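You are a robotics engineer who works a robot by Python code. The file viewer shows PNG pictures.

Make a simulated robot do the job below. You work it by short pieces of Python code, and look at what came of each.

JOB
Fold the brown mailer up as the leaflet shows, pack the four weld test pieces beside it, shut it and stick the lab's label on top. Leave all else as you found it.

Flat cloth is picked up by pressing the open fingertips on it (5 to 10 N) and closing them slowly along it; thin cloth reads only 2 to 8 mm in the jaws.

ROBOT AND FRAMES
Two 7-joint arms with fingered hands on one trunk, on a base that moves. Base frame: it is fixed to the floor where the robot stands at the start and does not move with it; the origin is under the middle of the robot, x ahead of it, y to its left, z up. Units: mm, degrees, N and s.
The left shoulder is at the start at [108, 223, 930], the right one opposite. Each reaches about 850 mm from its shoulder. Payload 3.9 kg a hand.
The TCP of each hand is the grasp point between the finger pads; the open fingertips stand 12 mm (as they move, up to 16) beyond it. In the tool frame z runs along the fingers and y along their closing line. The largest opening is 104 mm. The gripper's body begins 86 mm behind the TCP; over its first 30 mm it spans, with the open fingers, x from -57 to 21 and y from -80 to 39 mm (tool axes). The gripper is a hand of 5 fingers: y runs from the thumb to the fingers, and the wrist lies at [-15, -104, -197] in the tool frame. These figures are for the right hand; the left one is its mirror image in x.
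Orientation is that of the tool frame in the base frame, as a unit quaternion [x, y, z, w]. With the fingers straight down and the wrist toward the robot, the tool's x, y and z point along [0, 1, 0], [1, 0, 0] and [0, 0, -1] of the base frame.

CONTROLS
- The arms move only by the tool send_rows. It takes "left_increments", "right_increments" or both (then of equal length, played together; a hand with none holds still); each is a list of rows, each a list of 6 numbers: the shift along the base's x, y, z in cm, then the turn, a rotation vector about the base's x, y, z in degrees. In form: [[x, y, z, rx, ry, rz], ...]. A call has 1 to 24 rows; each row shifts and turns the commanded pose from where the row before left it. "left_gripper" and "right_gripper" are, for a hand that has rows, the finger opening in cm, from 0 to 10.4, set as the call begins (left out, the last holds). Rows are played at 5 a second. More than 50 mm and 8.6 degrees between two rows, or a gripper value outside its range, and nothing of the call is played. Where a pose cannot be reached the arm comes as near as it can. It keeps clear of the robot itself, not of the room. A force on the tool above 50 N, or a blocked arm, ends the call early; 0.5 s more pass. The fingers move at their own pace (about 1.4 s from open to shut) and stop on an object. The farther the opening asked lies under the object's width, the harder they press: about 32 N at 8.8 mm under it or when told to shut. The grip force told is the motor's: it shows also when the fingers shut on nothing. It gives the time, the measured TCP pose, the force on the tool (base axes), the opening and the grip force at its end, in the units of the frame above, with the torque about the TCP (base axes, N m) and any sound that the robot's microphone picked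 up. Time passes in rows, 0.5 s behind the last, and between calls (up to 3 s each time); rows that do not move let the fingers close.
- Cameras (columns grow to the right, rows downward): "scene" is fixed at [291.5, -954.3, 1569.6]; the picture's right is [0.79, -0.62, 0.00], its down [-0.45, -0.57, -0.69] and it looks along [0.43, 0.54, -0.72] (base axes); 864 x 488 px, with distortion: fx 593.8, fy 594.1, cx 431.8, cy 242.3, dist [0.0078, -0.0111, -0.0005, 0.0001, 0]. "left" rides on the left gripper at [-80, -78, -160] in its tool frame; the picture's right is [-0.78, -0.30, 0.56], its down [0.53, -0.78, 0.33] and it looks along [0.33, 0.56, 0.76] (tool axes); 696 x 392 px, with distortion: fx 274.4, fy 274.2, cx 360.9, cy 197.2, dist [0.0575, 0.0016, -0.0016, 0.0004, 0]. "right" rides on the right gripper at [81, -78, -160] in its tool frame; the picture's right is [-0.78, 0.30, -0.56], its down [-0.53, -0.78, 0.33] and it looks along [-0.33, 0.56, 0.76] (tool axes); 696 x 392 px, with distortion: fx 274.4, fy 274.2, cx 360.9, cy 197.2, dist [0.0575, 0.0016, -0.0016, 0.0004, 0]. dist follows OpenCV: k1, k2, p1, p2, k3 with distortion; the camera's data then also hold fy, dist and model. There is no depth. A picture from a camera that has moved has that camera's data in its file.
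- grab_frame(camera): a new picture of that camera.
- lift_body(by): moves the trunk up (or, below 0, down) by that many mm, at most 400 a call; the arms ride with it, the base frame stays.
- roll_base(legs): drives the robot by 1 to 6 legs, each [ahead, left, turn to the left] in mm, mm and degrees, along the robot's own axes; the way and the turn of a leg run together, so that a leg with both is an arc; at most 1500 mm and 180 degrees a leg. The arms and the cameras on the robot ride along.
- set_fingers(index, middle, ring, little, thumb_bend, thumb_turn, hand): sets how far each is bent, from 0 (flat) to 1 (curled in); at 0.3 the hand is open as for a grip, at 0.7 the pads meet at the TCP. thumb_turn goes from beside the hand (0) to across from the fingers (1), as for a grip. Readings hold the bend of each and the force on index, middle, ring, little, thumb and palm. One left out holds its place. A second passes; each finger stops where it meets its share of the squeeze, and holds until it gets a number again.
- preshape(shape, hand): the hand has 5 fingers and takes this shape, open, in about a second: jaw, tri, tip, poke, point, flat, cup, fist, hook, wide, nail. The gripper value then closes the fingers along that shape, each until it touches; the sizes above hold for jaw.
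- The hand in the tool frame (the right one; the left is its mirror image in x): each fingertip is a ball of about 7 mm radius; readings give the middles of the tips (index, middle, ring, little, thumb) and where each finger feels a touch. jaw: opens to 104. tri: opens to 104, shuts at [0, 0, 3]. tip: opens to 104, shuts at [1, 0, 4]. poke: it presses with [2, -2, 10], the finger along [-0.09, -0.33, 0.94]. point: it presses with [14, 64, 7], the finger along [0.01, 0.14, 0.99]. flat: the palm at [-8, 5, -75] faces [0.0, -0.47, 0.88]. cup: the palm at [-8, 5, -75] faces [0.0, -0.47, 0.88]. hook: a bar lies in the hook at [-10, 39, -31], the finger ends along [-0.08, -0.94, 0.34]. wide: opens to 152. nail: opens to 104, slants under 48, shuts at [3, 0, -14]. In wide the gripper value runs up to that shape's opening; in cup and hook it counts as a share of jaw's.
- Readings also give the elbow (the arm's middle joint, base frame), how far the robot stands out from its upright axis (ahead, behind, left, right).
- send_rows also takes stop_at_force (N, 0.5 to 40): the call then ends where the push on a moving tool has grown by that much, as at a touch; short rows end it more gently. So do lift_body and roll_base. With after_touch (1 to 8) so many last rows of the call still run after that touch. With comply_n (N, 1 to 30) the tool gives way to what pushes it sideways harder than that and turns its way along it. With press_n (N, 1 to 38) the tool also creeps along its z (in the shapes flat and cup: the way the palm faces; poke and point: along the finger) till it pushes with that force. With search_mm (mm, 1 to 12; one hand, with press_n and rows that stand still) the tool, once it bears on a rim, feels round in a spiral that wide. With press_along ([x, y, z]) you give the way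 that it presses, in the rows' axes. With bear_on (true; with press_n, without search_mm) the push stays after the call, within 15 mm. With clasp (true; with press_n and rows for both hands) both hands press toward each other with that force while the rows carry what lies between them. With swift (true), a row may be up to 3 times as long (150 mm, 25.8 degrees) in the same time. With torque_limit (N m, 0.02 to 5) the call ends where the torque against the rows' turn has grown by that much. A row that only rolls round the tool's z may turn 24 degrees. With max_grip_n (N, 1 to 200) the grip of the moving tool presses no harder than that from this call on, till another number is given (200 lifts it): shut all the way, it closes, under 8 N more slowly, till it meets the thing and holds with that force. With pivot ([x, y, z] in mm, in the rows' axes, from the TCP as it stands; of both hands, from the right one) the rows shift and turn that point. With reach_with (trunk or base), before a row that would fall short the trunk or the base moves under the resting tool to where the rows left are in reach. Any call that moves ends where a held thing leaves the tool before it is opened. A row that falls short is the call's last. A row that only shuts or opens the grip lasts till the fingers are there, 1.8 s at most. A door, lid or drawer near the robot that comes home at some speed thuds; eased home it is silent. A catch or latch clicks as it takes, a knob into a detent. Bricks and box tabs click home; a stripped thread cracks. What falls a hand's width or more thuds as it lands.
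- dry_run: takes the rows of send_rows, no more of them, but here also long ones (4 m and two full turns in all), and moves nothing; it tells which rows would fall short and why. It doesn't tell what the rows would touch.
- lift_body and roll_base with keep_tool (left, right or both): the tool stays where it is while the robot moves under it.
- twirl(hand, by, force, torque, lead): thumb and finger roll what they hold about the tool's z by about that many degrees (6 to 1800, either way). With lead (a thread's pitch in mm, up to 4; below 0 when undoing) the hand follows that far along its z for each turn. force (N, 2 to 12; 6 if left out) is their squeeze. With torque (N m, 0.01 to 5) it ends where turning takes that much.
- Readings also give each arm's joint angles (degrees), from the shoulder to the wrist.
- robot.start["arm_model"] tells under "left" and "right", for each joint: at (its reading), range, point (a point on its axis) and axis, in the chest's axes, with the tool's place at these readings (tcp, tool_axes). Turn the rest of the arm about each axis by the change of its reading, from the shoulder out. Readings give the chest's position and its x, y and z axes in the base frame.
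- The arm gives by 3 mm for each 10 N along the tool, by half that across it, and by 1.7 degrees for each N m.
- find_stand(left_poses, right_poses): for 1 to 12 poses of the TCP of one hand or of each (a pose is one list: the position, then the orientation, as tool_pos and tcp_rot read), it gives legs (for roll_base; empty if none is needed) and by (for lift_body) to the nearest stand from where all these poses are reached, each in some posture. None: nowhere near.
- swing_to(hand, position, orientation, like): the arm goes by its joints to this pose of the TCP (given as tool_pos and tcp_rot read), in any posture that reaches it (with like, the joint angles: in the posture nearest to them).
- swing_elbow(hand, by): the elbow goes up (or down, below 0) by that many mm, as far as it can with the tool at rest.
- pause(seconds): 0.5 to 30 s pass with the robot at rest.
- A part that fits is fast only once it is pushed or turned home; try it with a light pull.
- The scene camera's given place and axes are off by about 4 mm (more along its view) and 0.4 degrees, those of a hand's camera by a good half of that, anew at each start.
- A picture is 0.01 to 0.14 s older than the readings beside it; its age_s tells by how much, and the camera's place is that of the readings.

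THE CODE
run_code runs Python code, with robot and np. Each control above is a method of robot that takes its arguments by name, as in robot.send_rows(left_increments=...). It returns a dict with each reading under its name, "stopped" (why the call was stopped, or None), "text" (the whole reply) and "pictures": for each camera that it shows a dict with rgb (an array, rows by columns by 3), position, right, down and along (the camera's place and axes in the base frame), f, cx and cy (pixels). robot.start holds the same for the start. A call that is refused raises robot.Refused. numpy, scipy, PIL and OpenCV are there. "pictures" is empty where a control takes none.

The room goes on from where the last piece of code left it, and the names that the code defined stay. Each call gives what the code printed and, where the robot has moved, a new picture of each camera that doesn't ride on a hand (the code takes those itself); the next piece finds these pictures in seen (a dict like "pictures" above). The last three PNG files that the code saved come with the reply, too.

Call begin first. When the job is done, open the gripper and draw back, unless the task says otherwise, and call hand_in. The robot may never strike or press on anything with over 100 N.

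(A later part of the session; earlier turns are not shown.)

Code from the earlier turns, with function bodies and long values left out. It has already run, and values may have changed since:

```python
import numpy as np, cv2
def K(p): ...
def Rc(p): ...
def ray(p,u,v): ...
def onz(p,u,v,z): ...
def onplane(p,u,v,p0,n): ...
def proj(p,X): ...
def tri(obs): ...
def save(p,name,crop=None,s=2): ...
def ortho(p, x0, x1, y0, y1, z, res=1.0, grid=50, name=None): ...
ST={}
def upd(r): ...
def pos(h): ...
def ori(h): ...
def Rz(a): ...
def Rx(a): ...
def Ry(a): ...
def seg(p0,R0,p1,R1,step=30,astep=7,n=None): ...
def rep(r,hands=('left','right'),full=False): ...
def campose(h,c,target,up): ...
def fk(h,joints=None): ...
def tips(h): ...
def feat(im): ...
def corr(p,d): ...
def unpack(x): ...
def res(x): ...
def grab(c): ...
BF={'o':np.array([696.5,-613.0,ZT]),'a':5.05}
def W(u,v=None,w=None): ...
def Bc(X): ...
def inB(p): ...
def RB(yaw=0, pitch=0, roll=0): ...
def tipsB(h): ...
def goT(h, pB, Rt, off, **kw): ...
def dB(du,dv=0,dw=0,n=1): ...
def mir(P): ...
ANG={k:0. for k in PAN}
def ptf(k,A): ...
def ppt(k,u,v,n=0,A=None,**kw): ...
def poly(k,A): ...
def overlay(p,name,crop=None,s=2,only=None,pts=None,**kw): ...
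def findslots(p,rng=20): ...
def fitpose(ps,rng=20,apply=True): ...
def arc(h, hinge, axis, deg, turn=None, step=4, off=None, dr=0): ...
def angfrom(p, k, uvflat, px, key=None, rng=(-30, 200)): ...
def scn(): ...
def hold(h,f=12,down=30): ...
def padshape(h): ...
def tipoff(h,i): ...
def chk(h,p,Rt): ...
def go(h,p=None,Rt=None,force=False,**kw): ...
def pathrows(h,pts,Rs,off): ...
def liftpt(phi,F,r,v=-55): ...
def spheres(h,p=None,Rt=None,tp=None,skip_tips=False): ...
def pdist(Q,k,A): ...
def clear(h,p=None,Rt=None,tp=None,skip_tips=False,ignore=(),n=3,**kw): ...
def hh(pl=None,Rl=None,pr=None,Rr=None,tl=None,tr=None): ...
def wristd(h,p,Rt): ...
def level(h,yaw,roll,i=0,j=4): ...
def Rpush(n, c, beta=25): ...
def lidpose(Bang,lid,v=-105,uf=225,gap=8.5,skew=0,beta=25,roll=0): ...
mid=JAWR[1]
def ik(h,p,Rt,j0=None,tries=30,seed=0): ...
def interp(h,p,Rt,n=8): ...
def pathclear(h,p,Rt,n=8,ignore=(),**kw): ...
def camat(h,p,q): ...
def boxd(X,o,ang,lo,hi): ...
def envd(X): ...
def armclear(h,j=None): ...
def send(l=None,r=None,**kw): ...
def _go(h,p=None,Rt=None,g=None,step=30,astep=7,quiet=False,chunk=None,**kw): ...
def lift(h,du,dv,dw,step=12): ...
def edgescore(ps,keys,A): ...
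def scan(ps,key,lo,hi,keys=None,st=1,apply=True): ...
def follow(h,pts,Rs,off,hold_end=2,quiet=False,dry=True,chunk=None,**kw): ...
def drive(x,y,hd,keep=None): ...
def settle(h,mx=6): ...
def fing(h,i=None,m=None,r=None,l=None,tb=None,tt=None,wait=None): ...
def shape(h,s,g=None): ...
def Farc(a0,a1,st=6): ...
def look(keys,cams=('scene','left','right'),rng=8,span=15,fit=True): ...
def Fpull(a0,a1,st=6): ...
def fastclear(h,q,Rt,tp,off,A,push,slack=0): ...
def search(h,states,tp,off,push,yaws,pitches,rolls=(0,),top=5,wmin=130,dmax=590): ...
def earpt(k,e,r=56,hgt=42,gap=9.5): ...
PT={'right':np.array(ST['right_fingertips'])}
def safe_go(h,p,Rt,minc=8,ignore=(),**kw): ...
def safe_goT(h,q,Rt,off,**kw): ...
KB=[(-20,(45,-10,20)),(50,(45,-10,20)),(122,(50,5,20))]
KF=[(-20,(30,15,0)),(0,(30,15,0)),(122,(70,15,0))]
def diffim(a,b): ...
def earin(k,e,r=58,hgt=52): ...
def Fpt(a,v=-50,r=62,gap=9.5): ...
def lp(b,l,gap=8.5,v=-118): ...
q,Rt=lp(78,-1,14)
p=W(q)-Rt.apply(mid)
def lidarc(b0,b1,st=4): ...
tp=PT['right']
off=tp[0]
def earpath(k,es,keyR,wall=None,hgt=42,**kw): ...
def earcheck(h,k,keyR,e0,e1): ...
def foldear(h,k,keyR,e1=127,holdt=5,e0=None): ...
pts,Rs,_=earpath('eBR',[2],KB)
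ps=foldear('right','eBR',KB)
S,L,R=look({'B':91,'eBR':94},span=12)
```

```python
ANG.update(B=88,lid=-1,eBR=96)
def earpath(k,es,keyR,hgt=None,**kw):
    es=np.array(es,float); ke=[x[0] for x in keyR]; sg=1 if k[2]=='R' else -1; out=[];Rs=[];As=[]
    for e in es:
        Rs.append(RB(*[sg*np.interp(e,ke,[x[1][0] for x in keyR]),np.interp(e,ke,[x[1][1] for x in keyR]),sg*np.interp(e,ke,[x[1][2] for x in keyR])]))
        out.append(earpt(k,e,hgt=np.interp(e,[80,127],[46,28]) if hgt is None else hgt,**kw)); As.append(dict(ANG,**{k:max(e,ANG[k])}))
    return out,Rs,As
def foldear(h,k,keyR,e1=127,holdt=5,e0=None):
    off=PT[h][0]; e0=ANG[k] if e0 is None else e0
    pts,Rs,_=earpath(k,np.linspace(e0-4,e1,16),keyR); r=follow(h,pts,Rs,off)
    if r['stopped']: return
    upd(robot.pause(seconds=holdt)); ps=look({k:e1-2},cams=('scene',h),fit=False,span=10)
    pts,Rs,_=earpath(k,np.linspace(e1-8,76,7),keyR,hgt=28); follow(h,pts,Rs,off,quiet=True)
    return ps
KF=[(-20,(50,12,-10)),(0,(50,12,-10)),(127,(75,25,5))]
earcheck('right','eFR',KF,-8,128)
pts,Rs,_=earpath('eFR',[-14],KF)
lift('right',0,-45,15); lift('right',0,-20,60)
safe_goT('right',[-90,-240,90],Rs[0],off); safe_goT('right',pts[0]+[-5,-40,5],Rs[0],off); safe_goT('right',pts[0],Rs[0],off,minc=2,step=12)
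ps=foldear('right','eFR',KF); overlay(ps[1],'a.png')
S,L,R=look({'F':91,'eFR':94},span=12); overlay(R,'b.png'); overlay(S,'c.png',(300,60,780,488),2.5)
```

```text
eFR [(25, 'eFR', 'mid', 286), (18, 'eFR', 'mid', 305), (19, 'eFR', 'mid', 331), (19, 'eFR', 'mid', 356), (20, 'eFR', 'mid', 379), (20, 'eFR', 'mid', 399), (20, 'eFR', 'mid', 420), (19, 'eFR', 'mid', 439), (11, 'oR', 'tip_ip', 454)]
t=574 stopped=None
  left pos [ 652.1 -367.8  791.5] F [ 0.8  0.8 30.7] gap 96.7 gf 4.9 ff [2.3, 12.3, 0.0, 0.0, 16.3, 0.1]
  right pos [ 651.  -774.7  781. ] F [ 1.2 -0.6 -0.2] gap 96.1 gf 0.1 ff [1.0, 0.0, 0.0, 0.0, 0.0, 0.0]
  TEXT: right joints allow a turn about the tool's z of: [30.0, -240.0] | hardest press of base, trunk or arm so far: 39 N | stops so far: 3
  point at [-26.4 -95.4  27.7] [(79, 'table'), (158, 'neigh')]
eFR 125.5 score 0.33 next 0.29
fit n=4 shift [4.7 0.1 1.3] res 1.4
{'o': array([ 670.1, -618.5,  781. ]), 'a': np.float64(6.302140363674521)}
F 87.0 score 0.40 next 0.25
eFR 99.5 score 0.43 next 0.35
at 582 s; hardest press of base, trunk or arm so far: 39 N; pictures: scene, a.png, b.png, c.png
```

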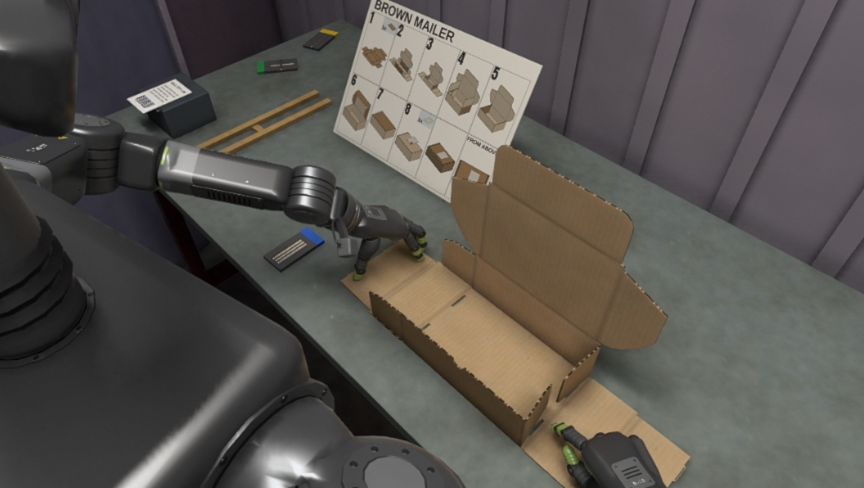

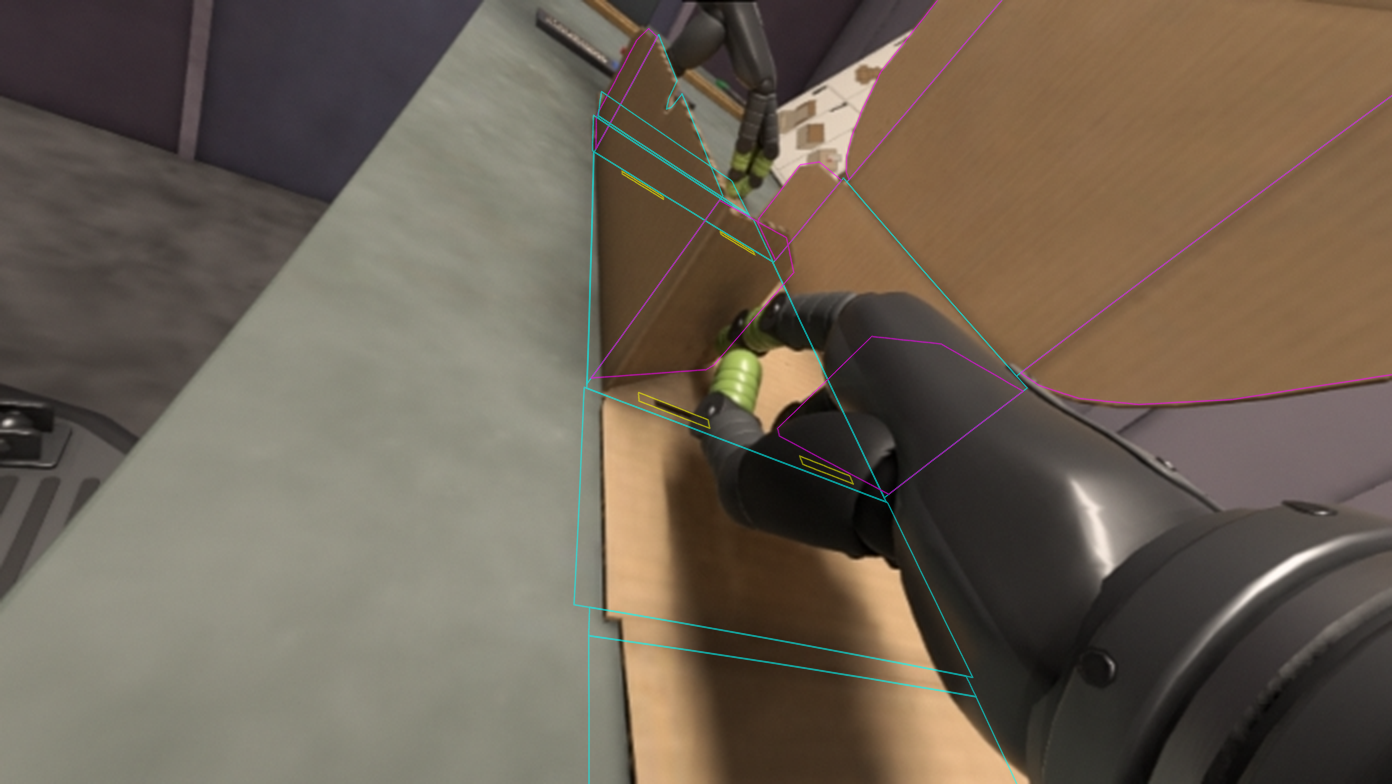

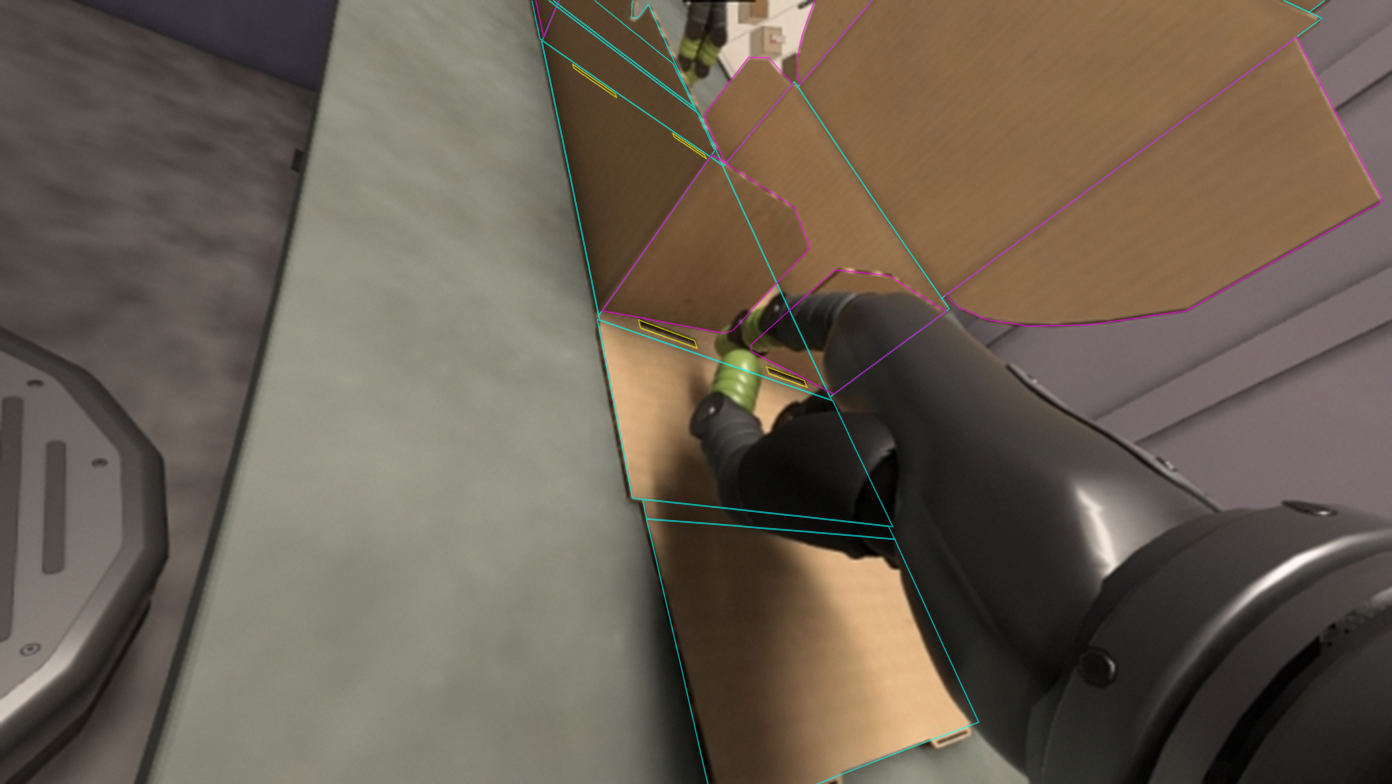

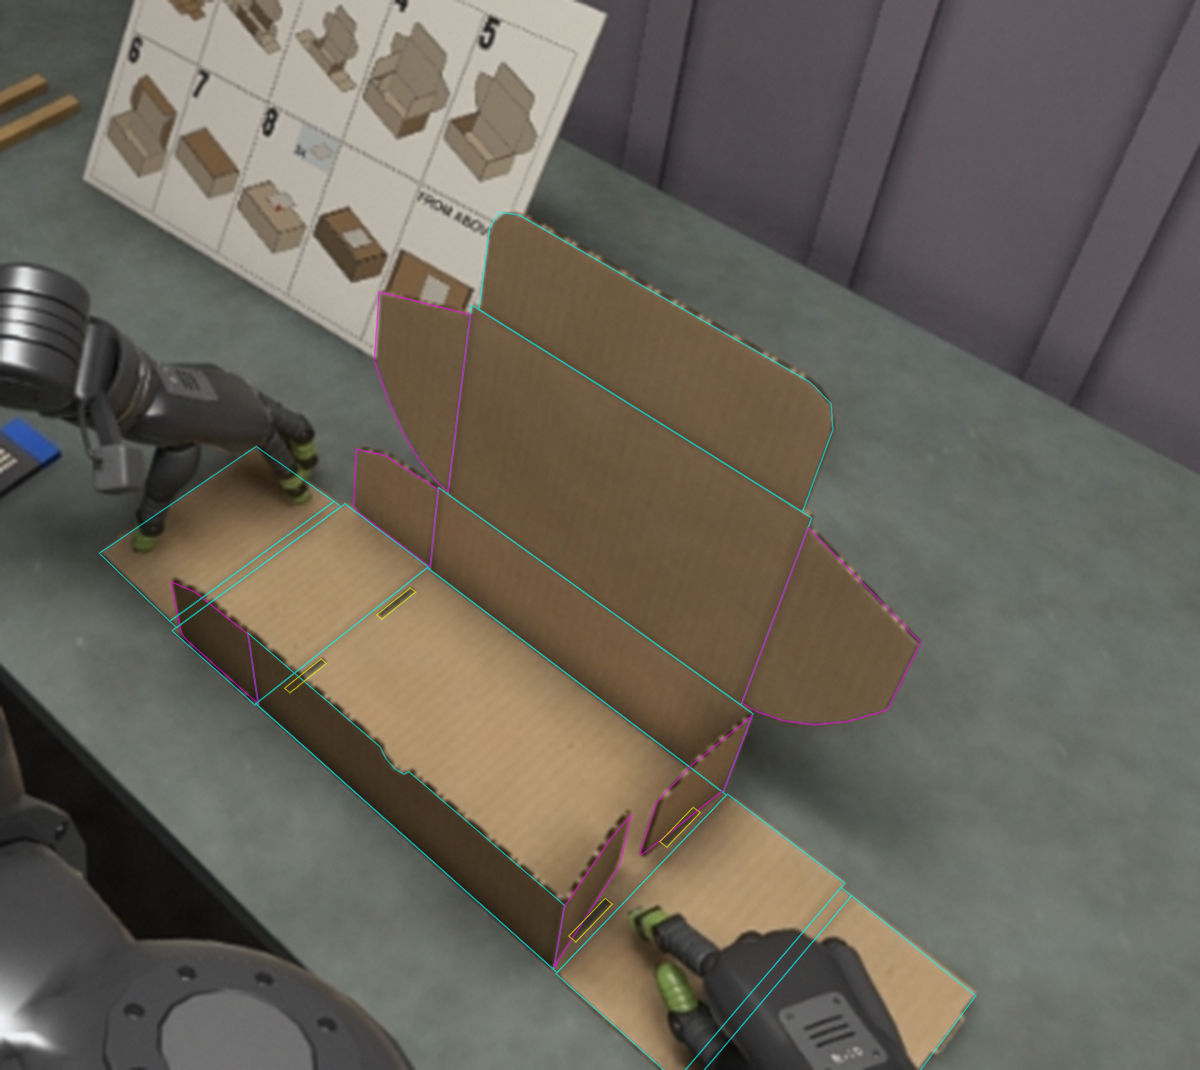

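```python
lift('right',0,-50,30); lift('right',10,-10,90)
lift('left',0,0,40); lift('left',-10,15,80)
shape('right','jaw',8.0); shape('left','point'); print(ST['left_fingertips']); PT['left']=np.array(ST['left_fingertips'])
drive(225,-600,0,'both')
Rr=level('right',85,0,1,4); print(clear('right',W(2,-25,13),Rr,ignore=('floor','table')),wristd('right',W(2,-25,13),Rr))
safe_go('right',W(0,-60,150),Rr); safe_go('right',W(2,-25,120),Rr); safe_go('right',W(2,-25,35),Rr,step=15); hold('right',22,30)
S,L,R=look({'F':87,'B':88},span=6)
earcheck('left','eBL',KB,-8,126); earcheck('left','eFL',KF,-8,126)
```

```text
[[-13.1, 58.4, 3.5], [10.2, -7.3, -57.2], [24.5, -9.8, -62.7], [37.2, -9.5, -66.9], [-18.1, 30.3, -27.9]]
t=603 stopped=None
  left pos [ 640.2 -354.1  911.3] F [0.1 0.5 0.3] gap 0.3 gf 0.0 ff [0.0, 0.0, 0.0, 0.0, 0.0, 0.0]
  right pos [ 659.9 -884.7  907.6] F [ 0.4  0.  -0.3] gap 80.2 gf 0.0 ff [0.0, 0.0, 0.0, 0.0, 0.0, 0.0]
  TEXT: hardest press of base, trunk or arm so far: 39 N | stops so far: 3
[225.3, -605.5, -0.2] [(270, 'table'), (367, 'disp')] [(182, 'machines'), (189, 'neigh')]
[(19, 'eFR', 'tm'), (22, 'lid', 'mcp'), (23, 'B', 'mid')] 510
t=614 stopped=None
  right pos [ 673.2 -641.1  794.1] F [-1.6 -0.2 22.1] gap 80.2 gf 6.3 ff [0.0, 7.1, 0.0, 0.0, 15.4, 0.0]
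  TEXT: right joints allow a turn about the tool's z of: [10.0, -340.0] | hardest press of base, trunk or arm so far: 39 N | stops so far: 3
[[ -1.4  24.2  10.2]
 [ 15.3  21.7   9.7]
 [ 31.7  23.2  13.7]
 [ 47.8  20.2  28.4]
 [ -2.7 -72.9   8.6]]
fit n=5 shift [ 0.4 -0.  -0. ] res 2.0
{'o': array([ 670.5, -618.4,  781. ]), 'a': np.float64(6.282959760773793)}
F 87.0 score 0.43 next 0.28
B 89.0 score 0.27 next 0.23
eBL [(11, 'eBL', 'ttip', 509), (11, 'eBL', 'mid', 494), (13, 'eBL', 'mid', 478), (14, 'eBL', 'mid', 463), (15, 'eBL', 'mid', 450), (16, 'eBL', 'mid', 441), (17, 'eBL', 'mid', 439), (17, 'eBL', 'mid', 444), (16, 'eBL', 'pip', 453)]
eFL [(23, 'eFL', 'mid', 277), (16, 'eFL', 'mid', 294), (17, 'eFL', 'mid', 319), (18, 'eFL', 'mid', 345), (19, 'eFL', 'mid', 370), (20, 'eFL', 'mid', 392), (20, 'eFL', 'mid', 416), (19, 'eFL', 'mid', 438), (18, 'eFL', 'mid', 457)]
at 614 s; hardest press of base, trunk or arm so far: 39 N; pictures: scene
```

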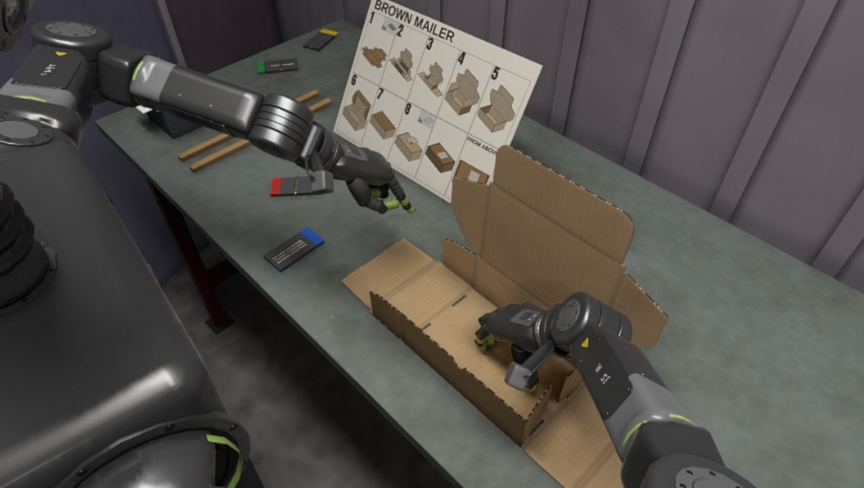

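```python
def pathclear(h,p,Rt,n=8,ignore=(),**kw):
    best=[]
    for a,b in interp(h,p,Rt,n):
        c=clear(h,a,b,ignore=ignore,n=1,**kw)[0]; d=hh(**({'pl':a,'Rl':b} if h=='left' else {'pr':a,'Rr':b}))
        X,rad,nm=spheres(h,a,b)
        for k,v in envd(X).items():
            if k!='table' and k not in ignore: i=np.argmin(v-rad); c=min(c,(round(float((v-rad)[i]))-15,k,nm[i]))
        best.append((c,d))
    return min(b[0] for b in best),min(b[1] for b in best)
offL=PT['left'][0]; ANG['B']=88
pts,Rs,_=earpath('eBL',[-10],KB)
safe_goT('left',[40,250,110],Rs[0],offL); safe_goT('left',pts[0]+[0,45,10],Rs[0],offL); safe_goT('left',pts[0],Rs[0],offL,minc=2,step=12); print(armclear('left'))
ps=foldear('left','eBL',KB,e1=126); overlay(ps[1],'a.png')
S,L,R=look({'B':88,'eBL':94},span=12); overlay(L,'b.png'); overlay(R,'c.png')
```

```text
[(179, 'leaflet'), (196, 'table')]
t=623 stopped=None
  left pos [ 658.2 -471.2  807.3] F [-0.5  1.7  1. ] gap 0.2 gf 0.1 ff [1.1, 0.1, 0.0, 0.0, 0.0, 0.1]
  right pos [ 673.8 -640.4  794.1] F [-1.7  0.6 21.8] gap 80.1 gf 0.0 ff [0.3, 7.1, 0.1, 0.0, 13.8, 0.0]
  TEXT: left joints allow a turn about the tool's z of: [150.0, 0.0] | hardest press of base, trunk or arm so far: 39 N | stops so far: 3
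  point at [31.3 94.7 32.5] [(142, 'table'), (229, 'leaflet')]
eBL 130.0 score 0.50 next 0.41
fit n=3 shift [ 0.2  0.1 -0.1] res 0.5
{'o': array([ 670.7, -618.3,  781. ]), 'a': np.float64(6.160150923372449)}
B 91.0 score 0.22 next 0.18
eBL 99.5 score 0.52 next 0.33
at 631 s; hardest press of base, trunk or arm so far: 39 N; pictures: scene, a.png, b.png, c.png
```

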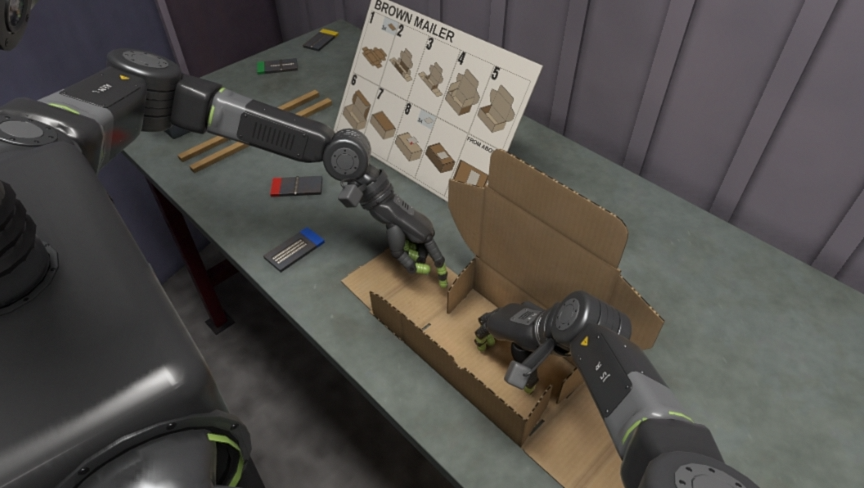

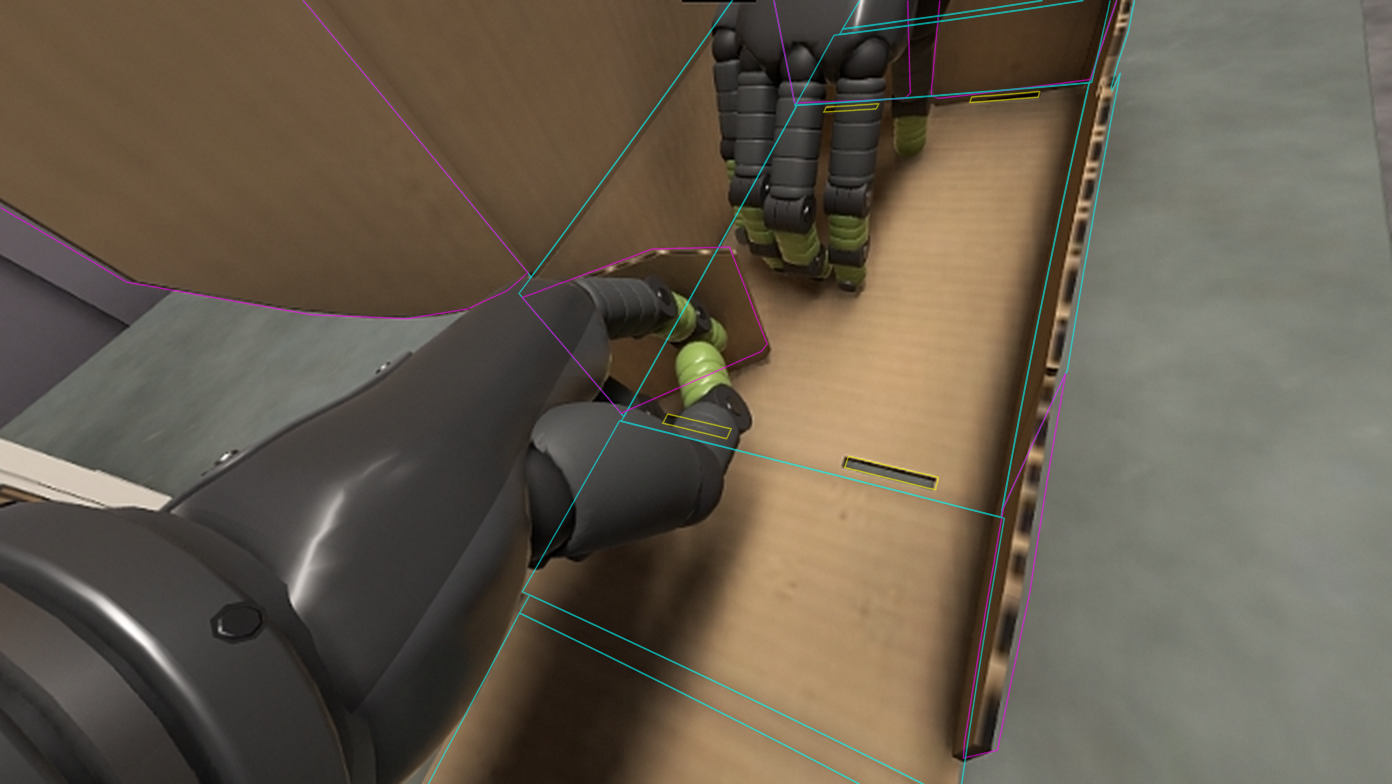

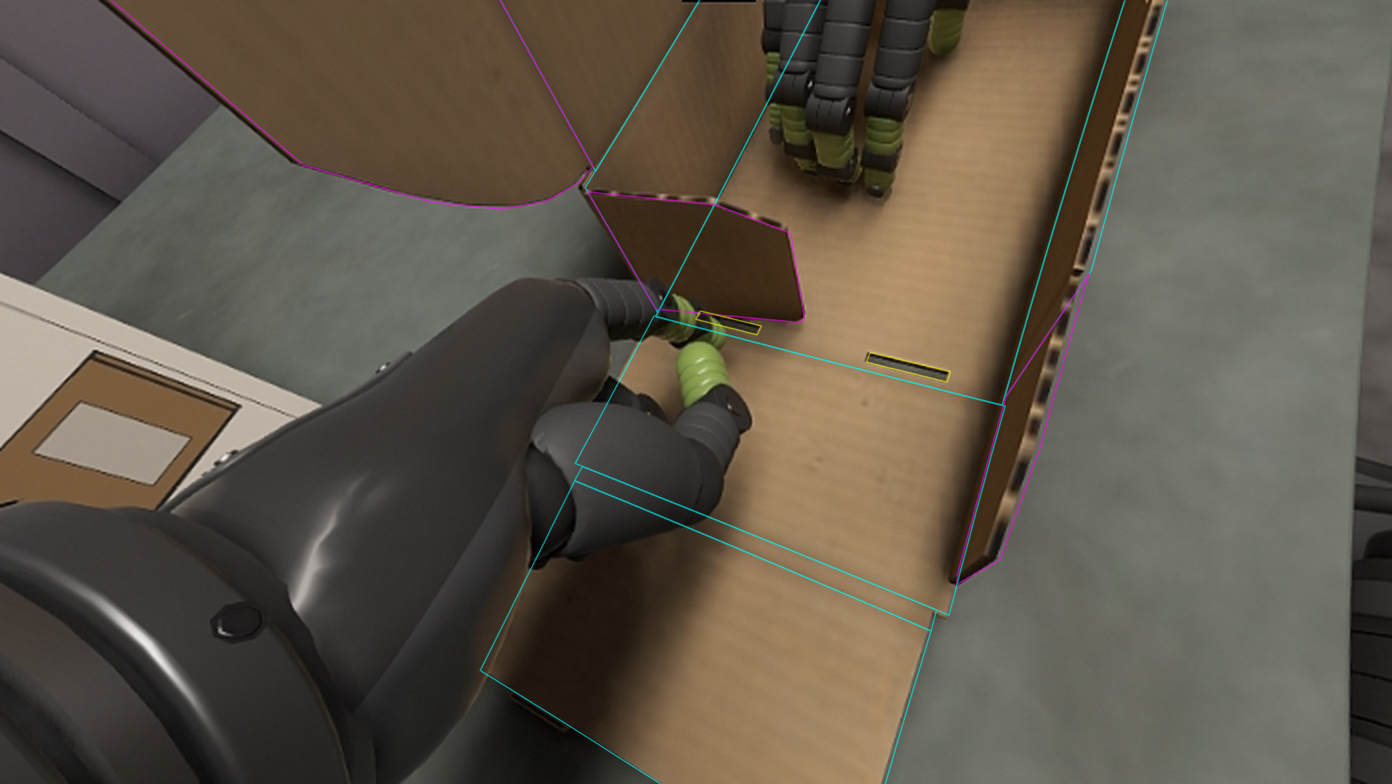

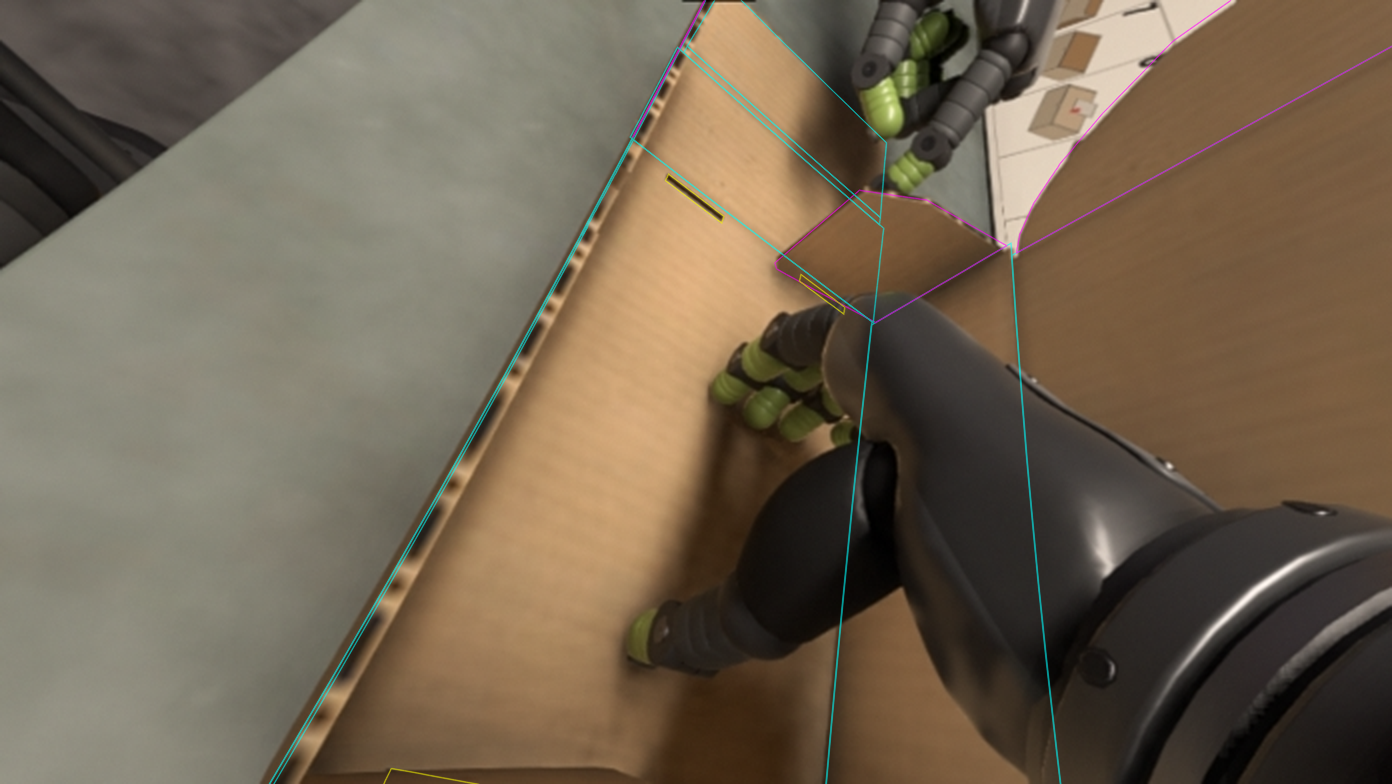

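```python
ANG.update(F=89.5,B=90)
pts,Rs,_=earpath('eFL',[-14],KF)
lift('left',0,45,15); lift('left',0,20,60)
safe_goT('left',[-80,240,85],Rs[0],offL); safe_goT('left',pts[0]+[0,40,5],Rs[0],offL); safe_goT('left',pts[0],Rs[0],offL,minc=2,step=12)
ps=foldear('left','eFL',KF,e1=122)
lift('left',0,60,25)
S,L,R=look({'F':89,'eFL':94},span=10); overlay(L,'a.png'); overlay(R,'b.png'); overlay(S,'c.png',(300,60,780,488),2.5); print(ANG)
```

```text
t=643 stopped=None
  left pos [ 625.2 -470.4  791.3] F [ 0.3  0.7 -0.4] gap 95.9 gf 0.0 ff [1.1, 0.0, 0.0, 0.1, 0.0, 0.0]
  right pos [ 673.8 -641.   793.6] F [-2.3  0.2 21.5] gap 79.6 gf 0.9 ff [0.6, 7.6, 0.0, 0.0, 13.4, 0.0]
  TEXT: left joints allow a turn about the tool's z of: [260.0, -190.0] | hardest press of base, trunk or arm so far: 39 N | stops so far: 3
  point at [-27.4  96.3  32.6] [(89, 'table'), (230, 'leaflet')]
eFL 124.0 score 0.64 next 0.50
too few slots [(array([ -41.7, -116.5]), array([ -41.7, -116.5]), 0.8835508823394775)]
F 88.0 score 0.45 next 0.29
eFL 93.5 score 0.60 next 0.55
{'floor': 0.0, 'F': 88.0, 'B': 90, 'lid': -1, 'flap': 0.0, 'eFL': 93.5, 'eBL': 99.5, 'wL': 0.0, 'oL': 0.0, 'bL': 0.0, 'iL': 0.0, 'eFR': 99.5, 'eBR': 96, 'wR': 0.0, 'oR': 0.0, 'bR': 0.0, 'iR': 0.0}
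at 652 s; hardest press of base, trunk or arm so far: 39 N; pictures: scene, a.png, b.png, c.png
```

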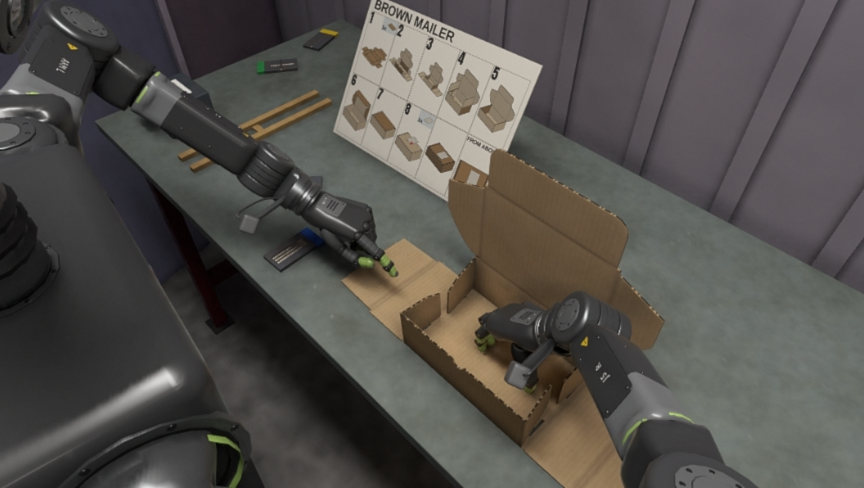

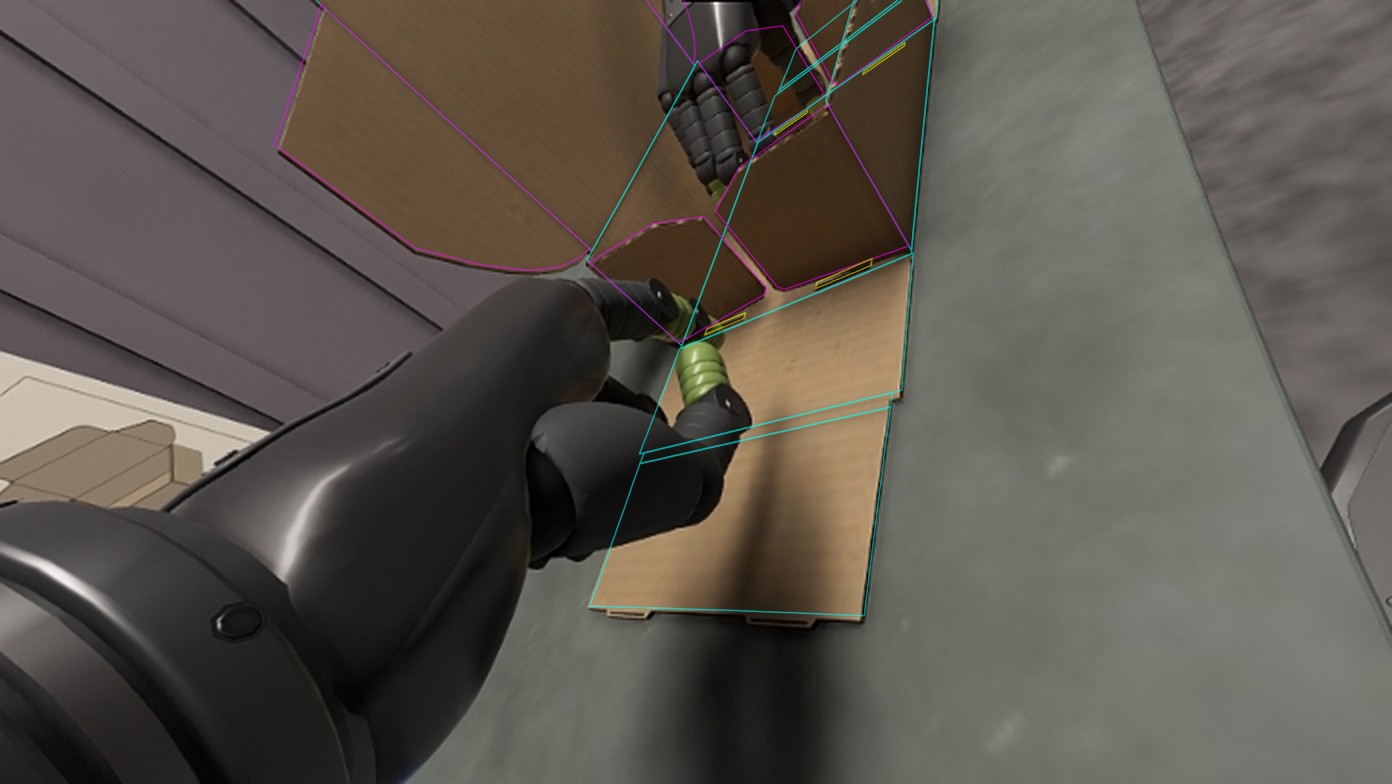

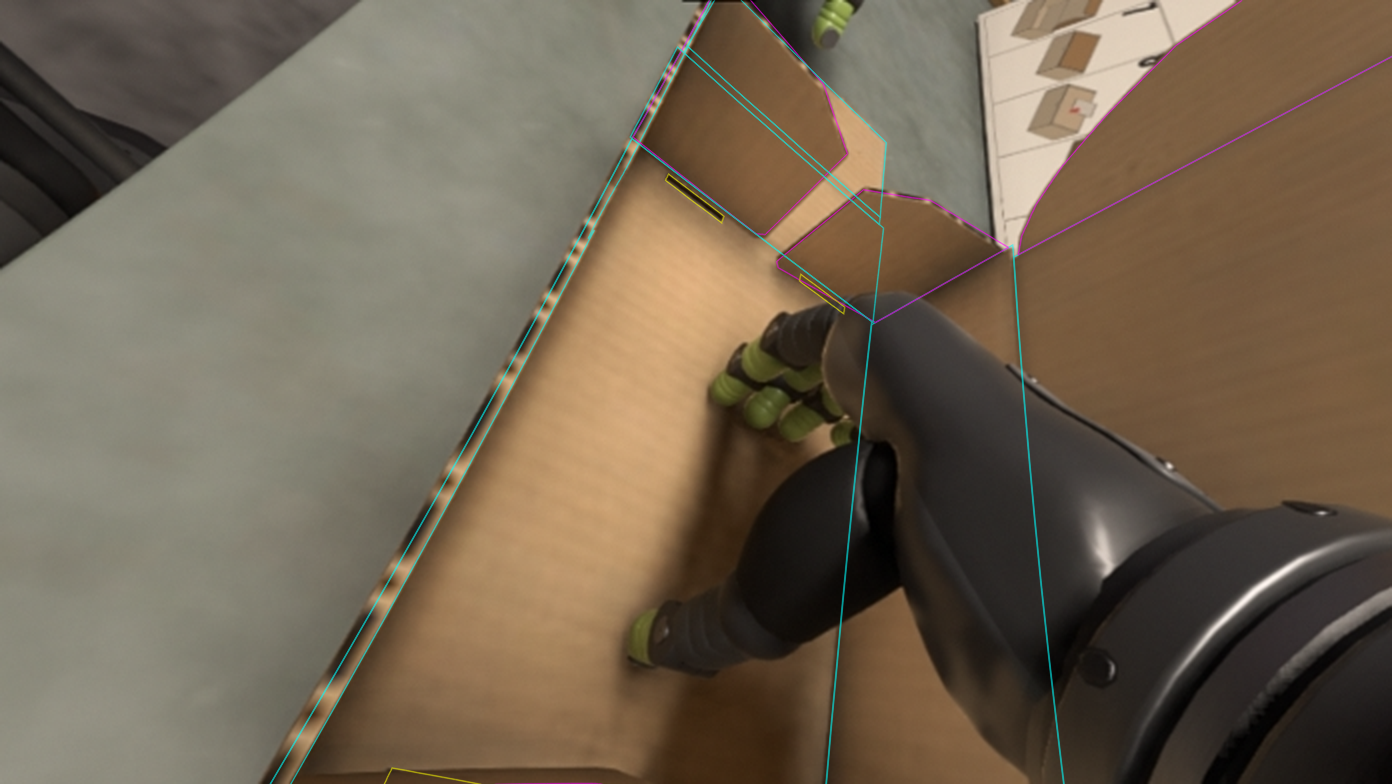

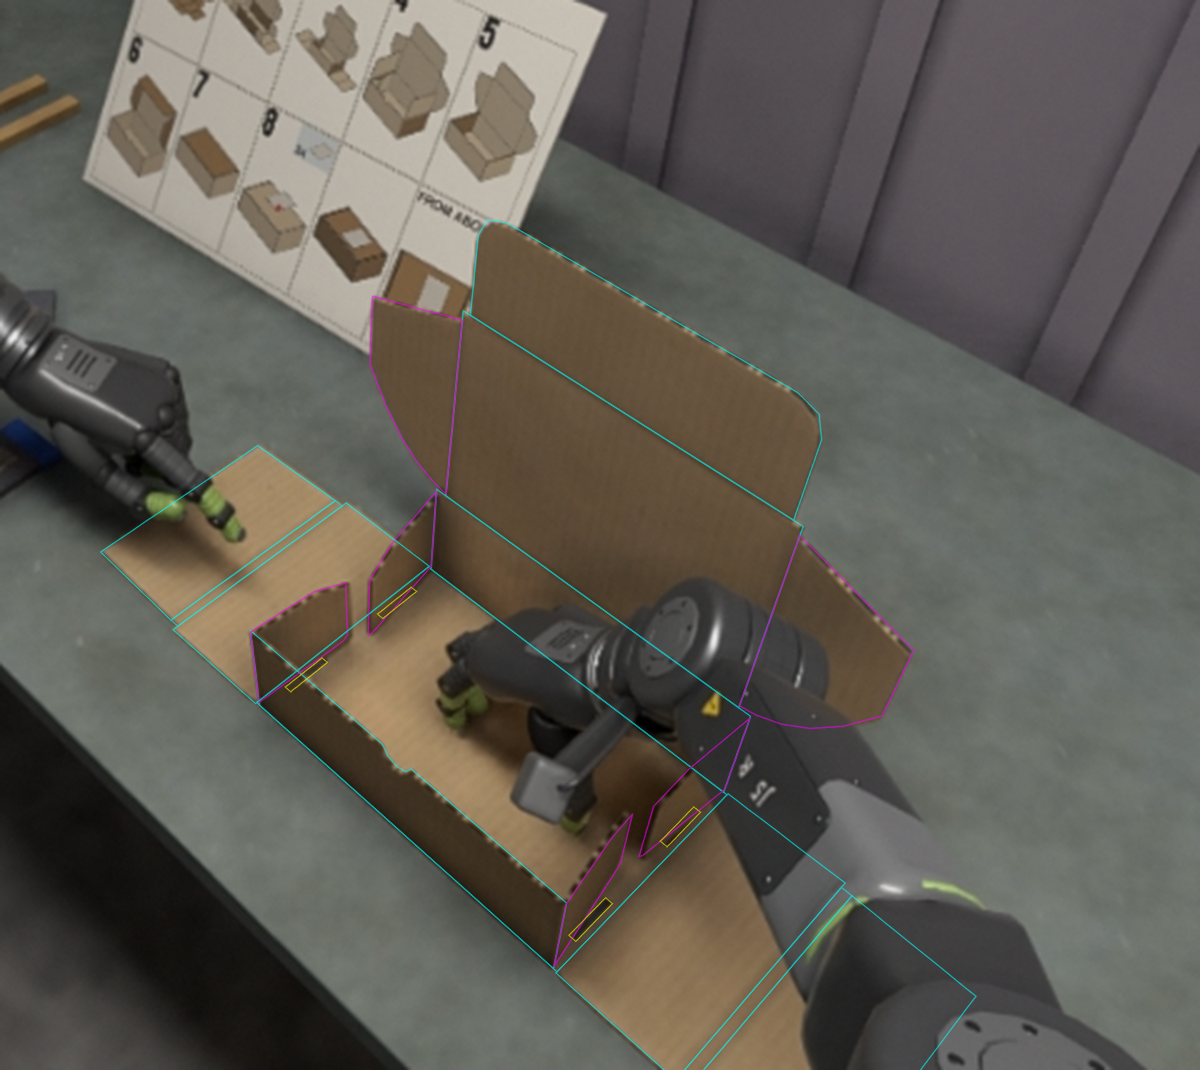

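```python
lift('left',-20,30,70); lift('right',0,0,14,step=5)
drive(120,-625,5,'both')
E0=Bc([542,-1097,781]); E1=Bc([381,418,781]); print(E0,E1,'edge u at v=0',np.interp(0,[E0[1],E1[1]],[E0[0],E1[0]]))
Rr=level('right',90,0,0,4); safe_go('right',W(-35,0,26),Rr,minc=4,step=12)
Rr=level('right',90,15,0,4); 
for u in(-50,-72): print(clear('right',W(u,0,24),Rr,n=4),Bc(Rr.apply(ST['right_fingertips'])+W(u,0,24))[[0,2,4]])
S,L,R=look({},fit=True); overlay(R,'a.png',pts=[[np.interp(v,[E0[1],E1[1]],[E0[0],E1[0]]),v,0] for v in range(-200,400,50)])
```

```text
t=661 stopped=None
  left pos [ 585.9 -335.6  887.8] F [ 0.6 -0.2  0. ] gap 0.0 gf 0.0 ff [0.0, 0.0, 0.1, 0.1, 0.0, 0.1]
  right pos [ 676.  -639.5  806.3] F [-0.7  0.   0.5] gap 81.5 gf 0.0 ff [0.0, 0.0, 0.0, 0.1, 0.0, 0.1]
  TEXT: hardest press of base, trunk or arm so far: 39 N | stops so far: 3
[125.9, -619.0, 4.7] [(203, 'table'), (339, 'leaflet')] [(169, 'table'), (296, 'neigh')]
[-179.3 -462.1    0. ] [-176.8 1061.4    0. ] edge u at v=0 -178.55593432828294
[(9, 'floor', 'tip'), (10, 'table', 'tip'), (14, 'lid', 'wrist'), (15, 'wR', 'wrist')] [[-57.1  47.   21.5]
 [-23.9  48.5  16.6]
 [-51.5 -48.1  21.5]]
[(-6, 'F', 'tip'), (9, 'floor', 'tip'), (10, 'table', 'tip'), (36, 'lid', 'wrist')] [[-79.1  47.   21.5]
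 [-45.9  48.5  16.6]
 [-73.5 -48.1  21.5]]
too few slots [(array([ -41.7, -116.5]), array([ -41.7, -116.5]), 0.9014794230461121)]
at 662 s; hardest press of base, trunk or arm so far: 39 N; pictures: scene, a.png
```

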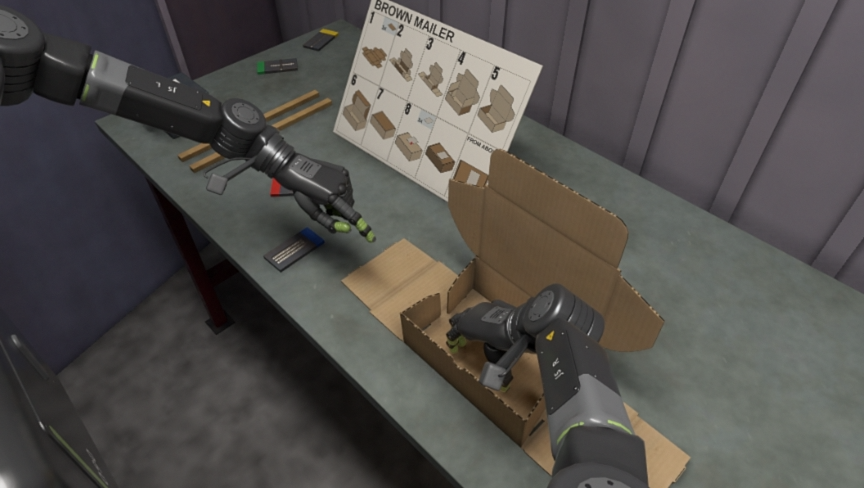

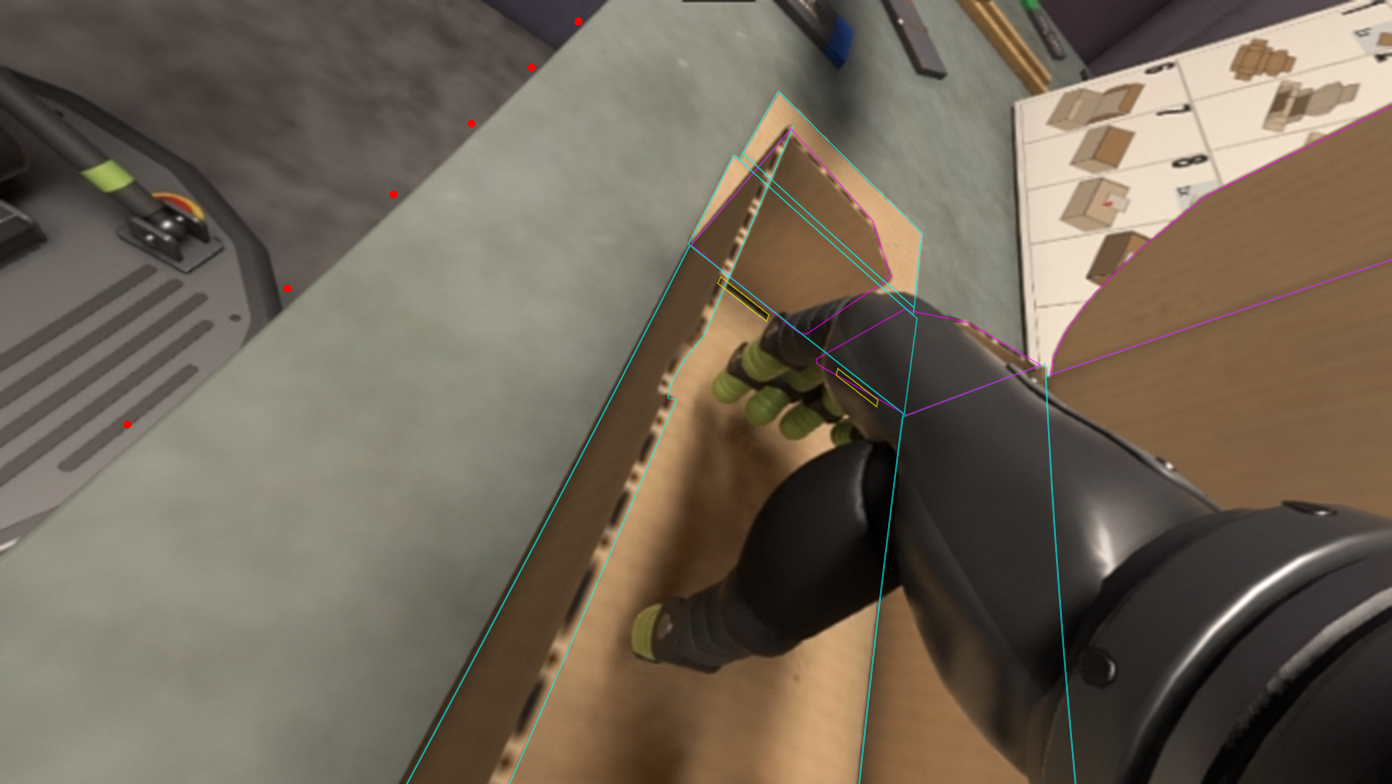

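```python
import inspect
print(BF, ANG)
p=scn()
save(p,'s.png')
overlay(p,'o.png',(300,60,780,488),2.5)
```

```text
{'o': array([ 670.7, -618.3,  781. ]), 'a': np.float64(6.160150923372449)} {'floor': 0.0, 'F': 88.0, 'B': 90, 'lid': -1, 'flap': 0.0, 'eFL': 93.5, 'eBL': 99.5, 'wL': 0.0, 'oL': 0.0, 'bL': 0.0, 'iL': 0.0, 'eFR': 99.5, 'eBR': 96, 'wR': 0.0, 'oR': 0.0, 'bR': 0.0, 'iR': 0.0}
at 662 s; hardest press of base, trunk or arm so far: 39 N; pictures: s.png, o.png
```

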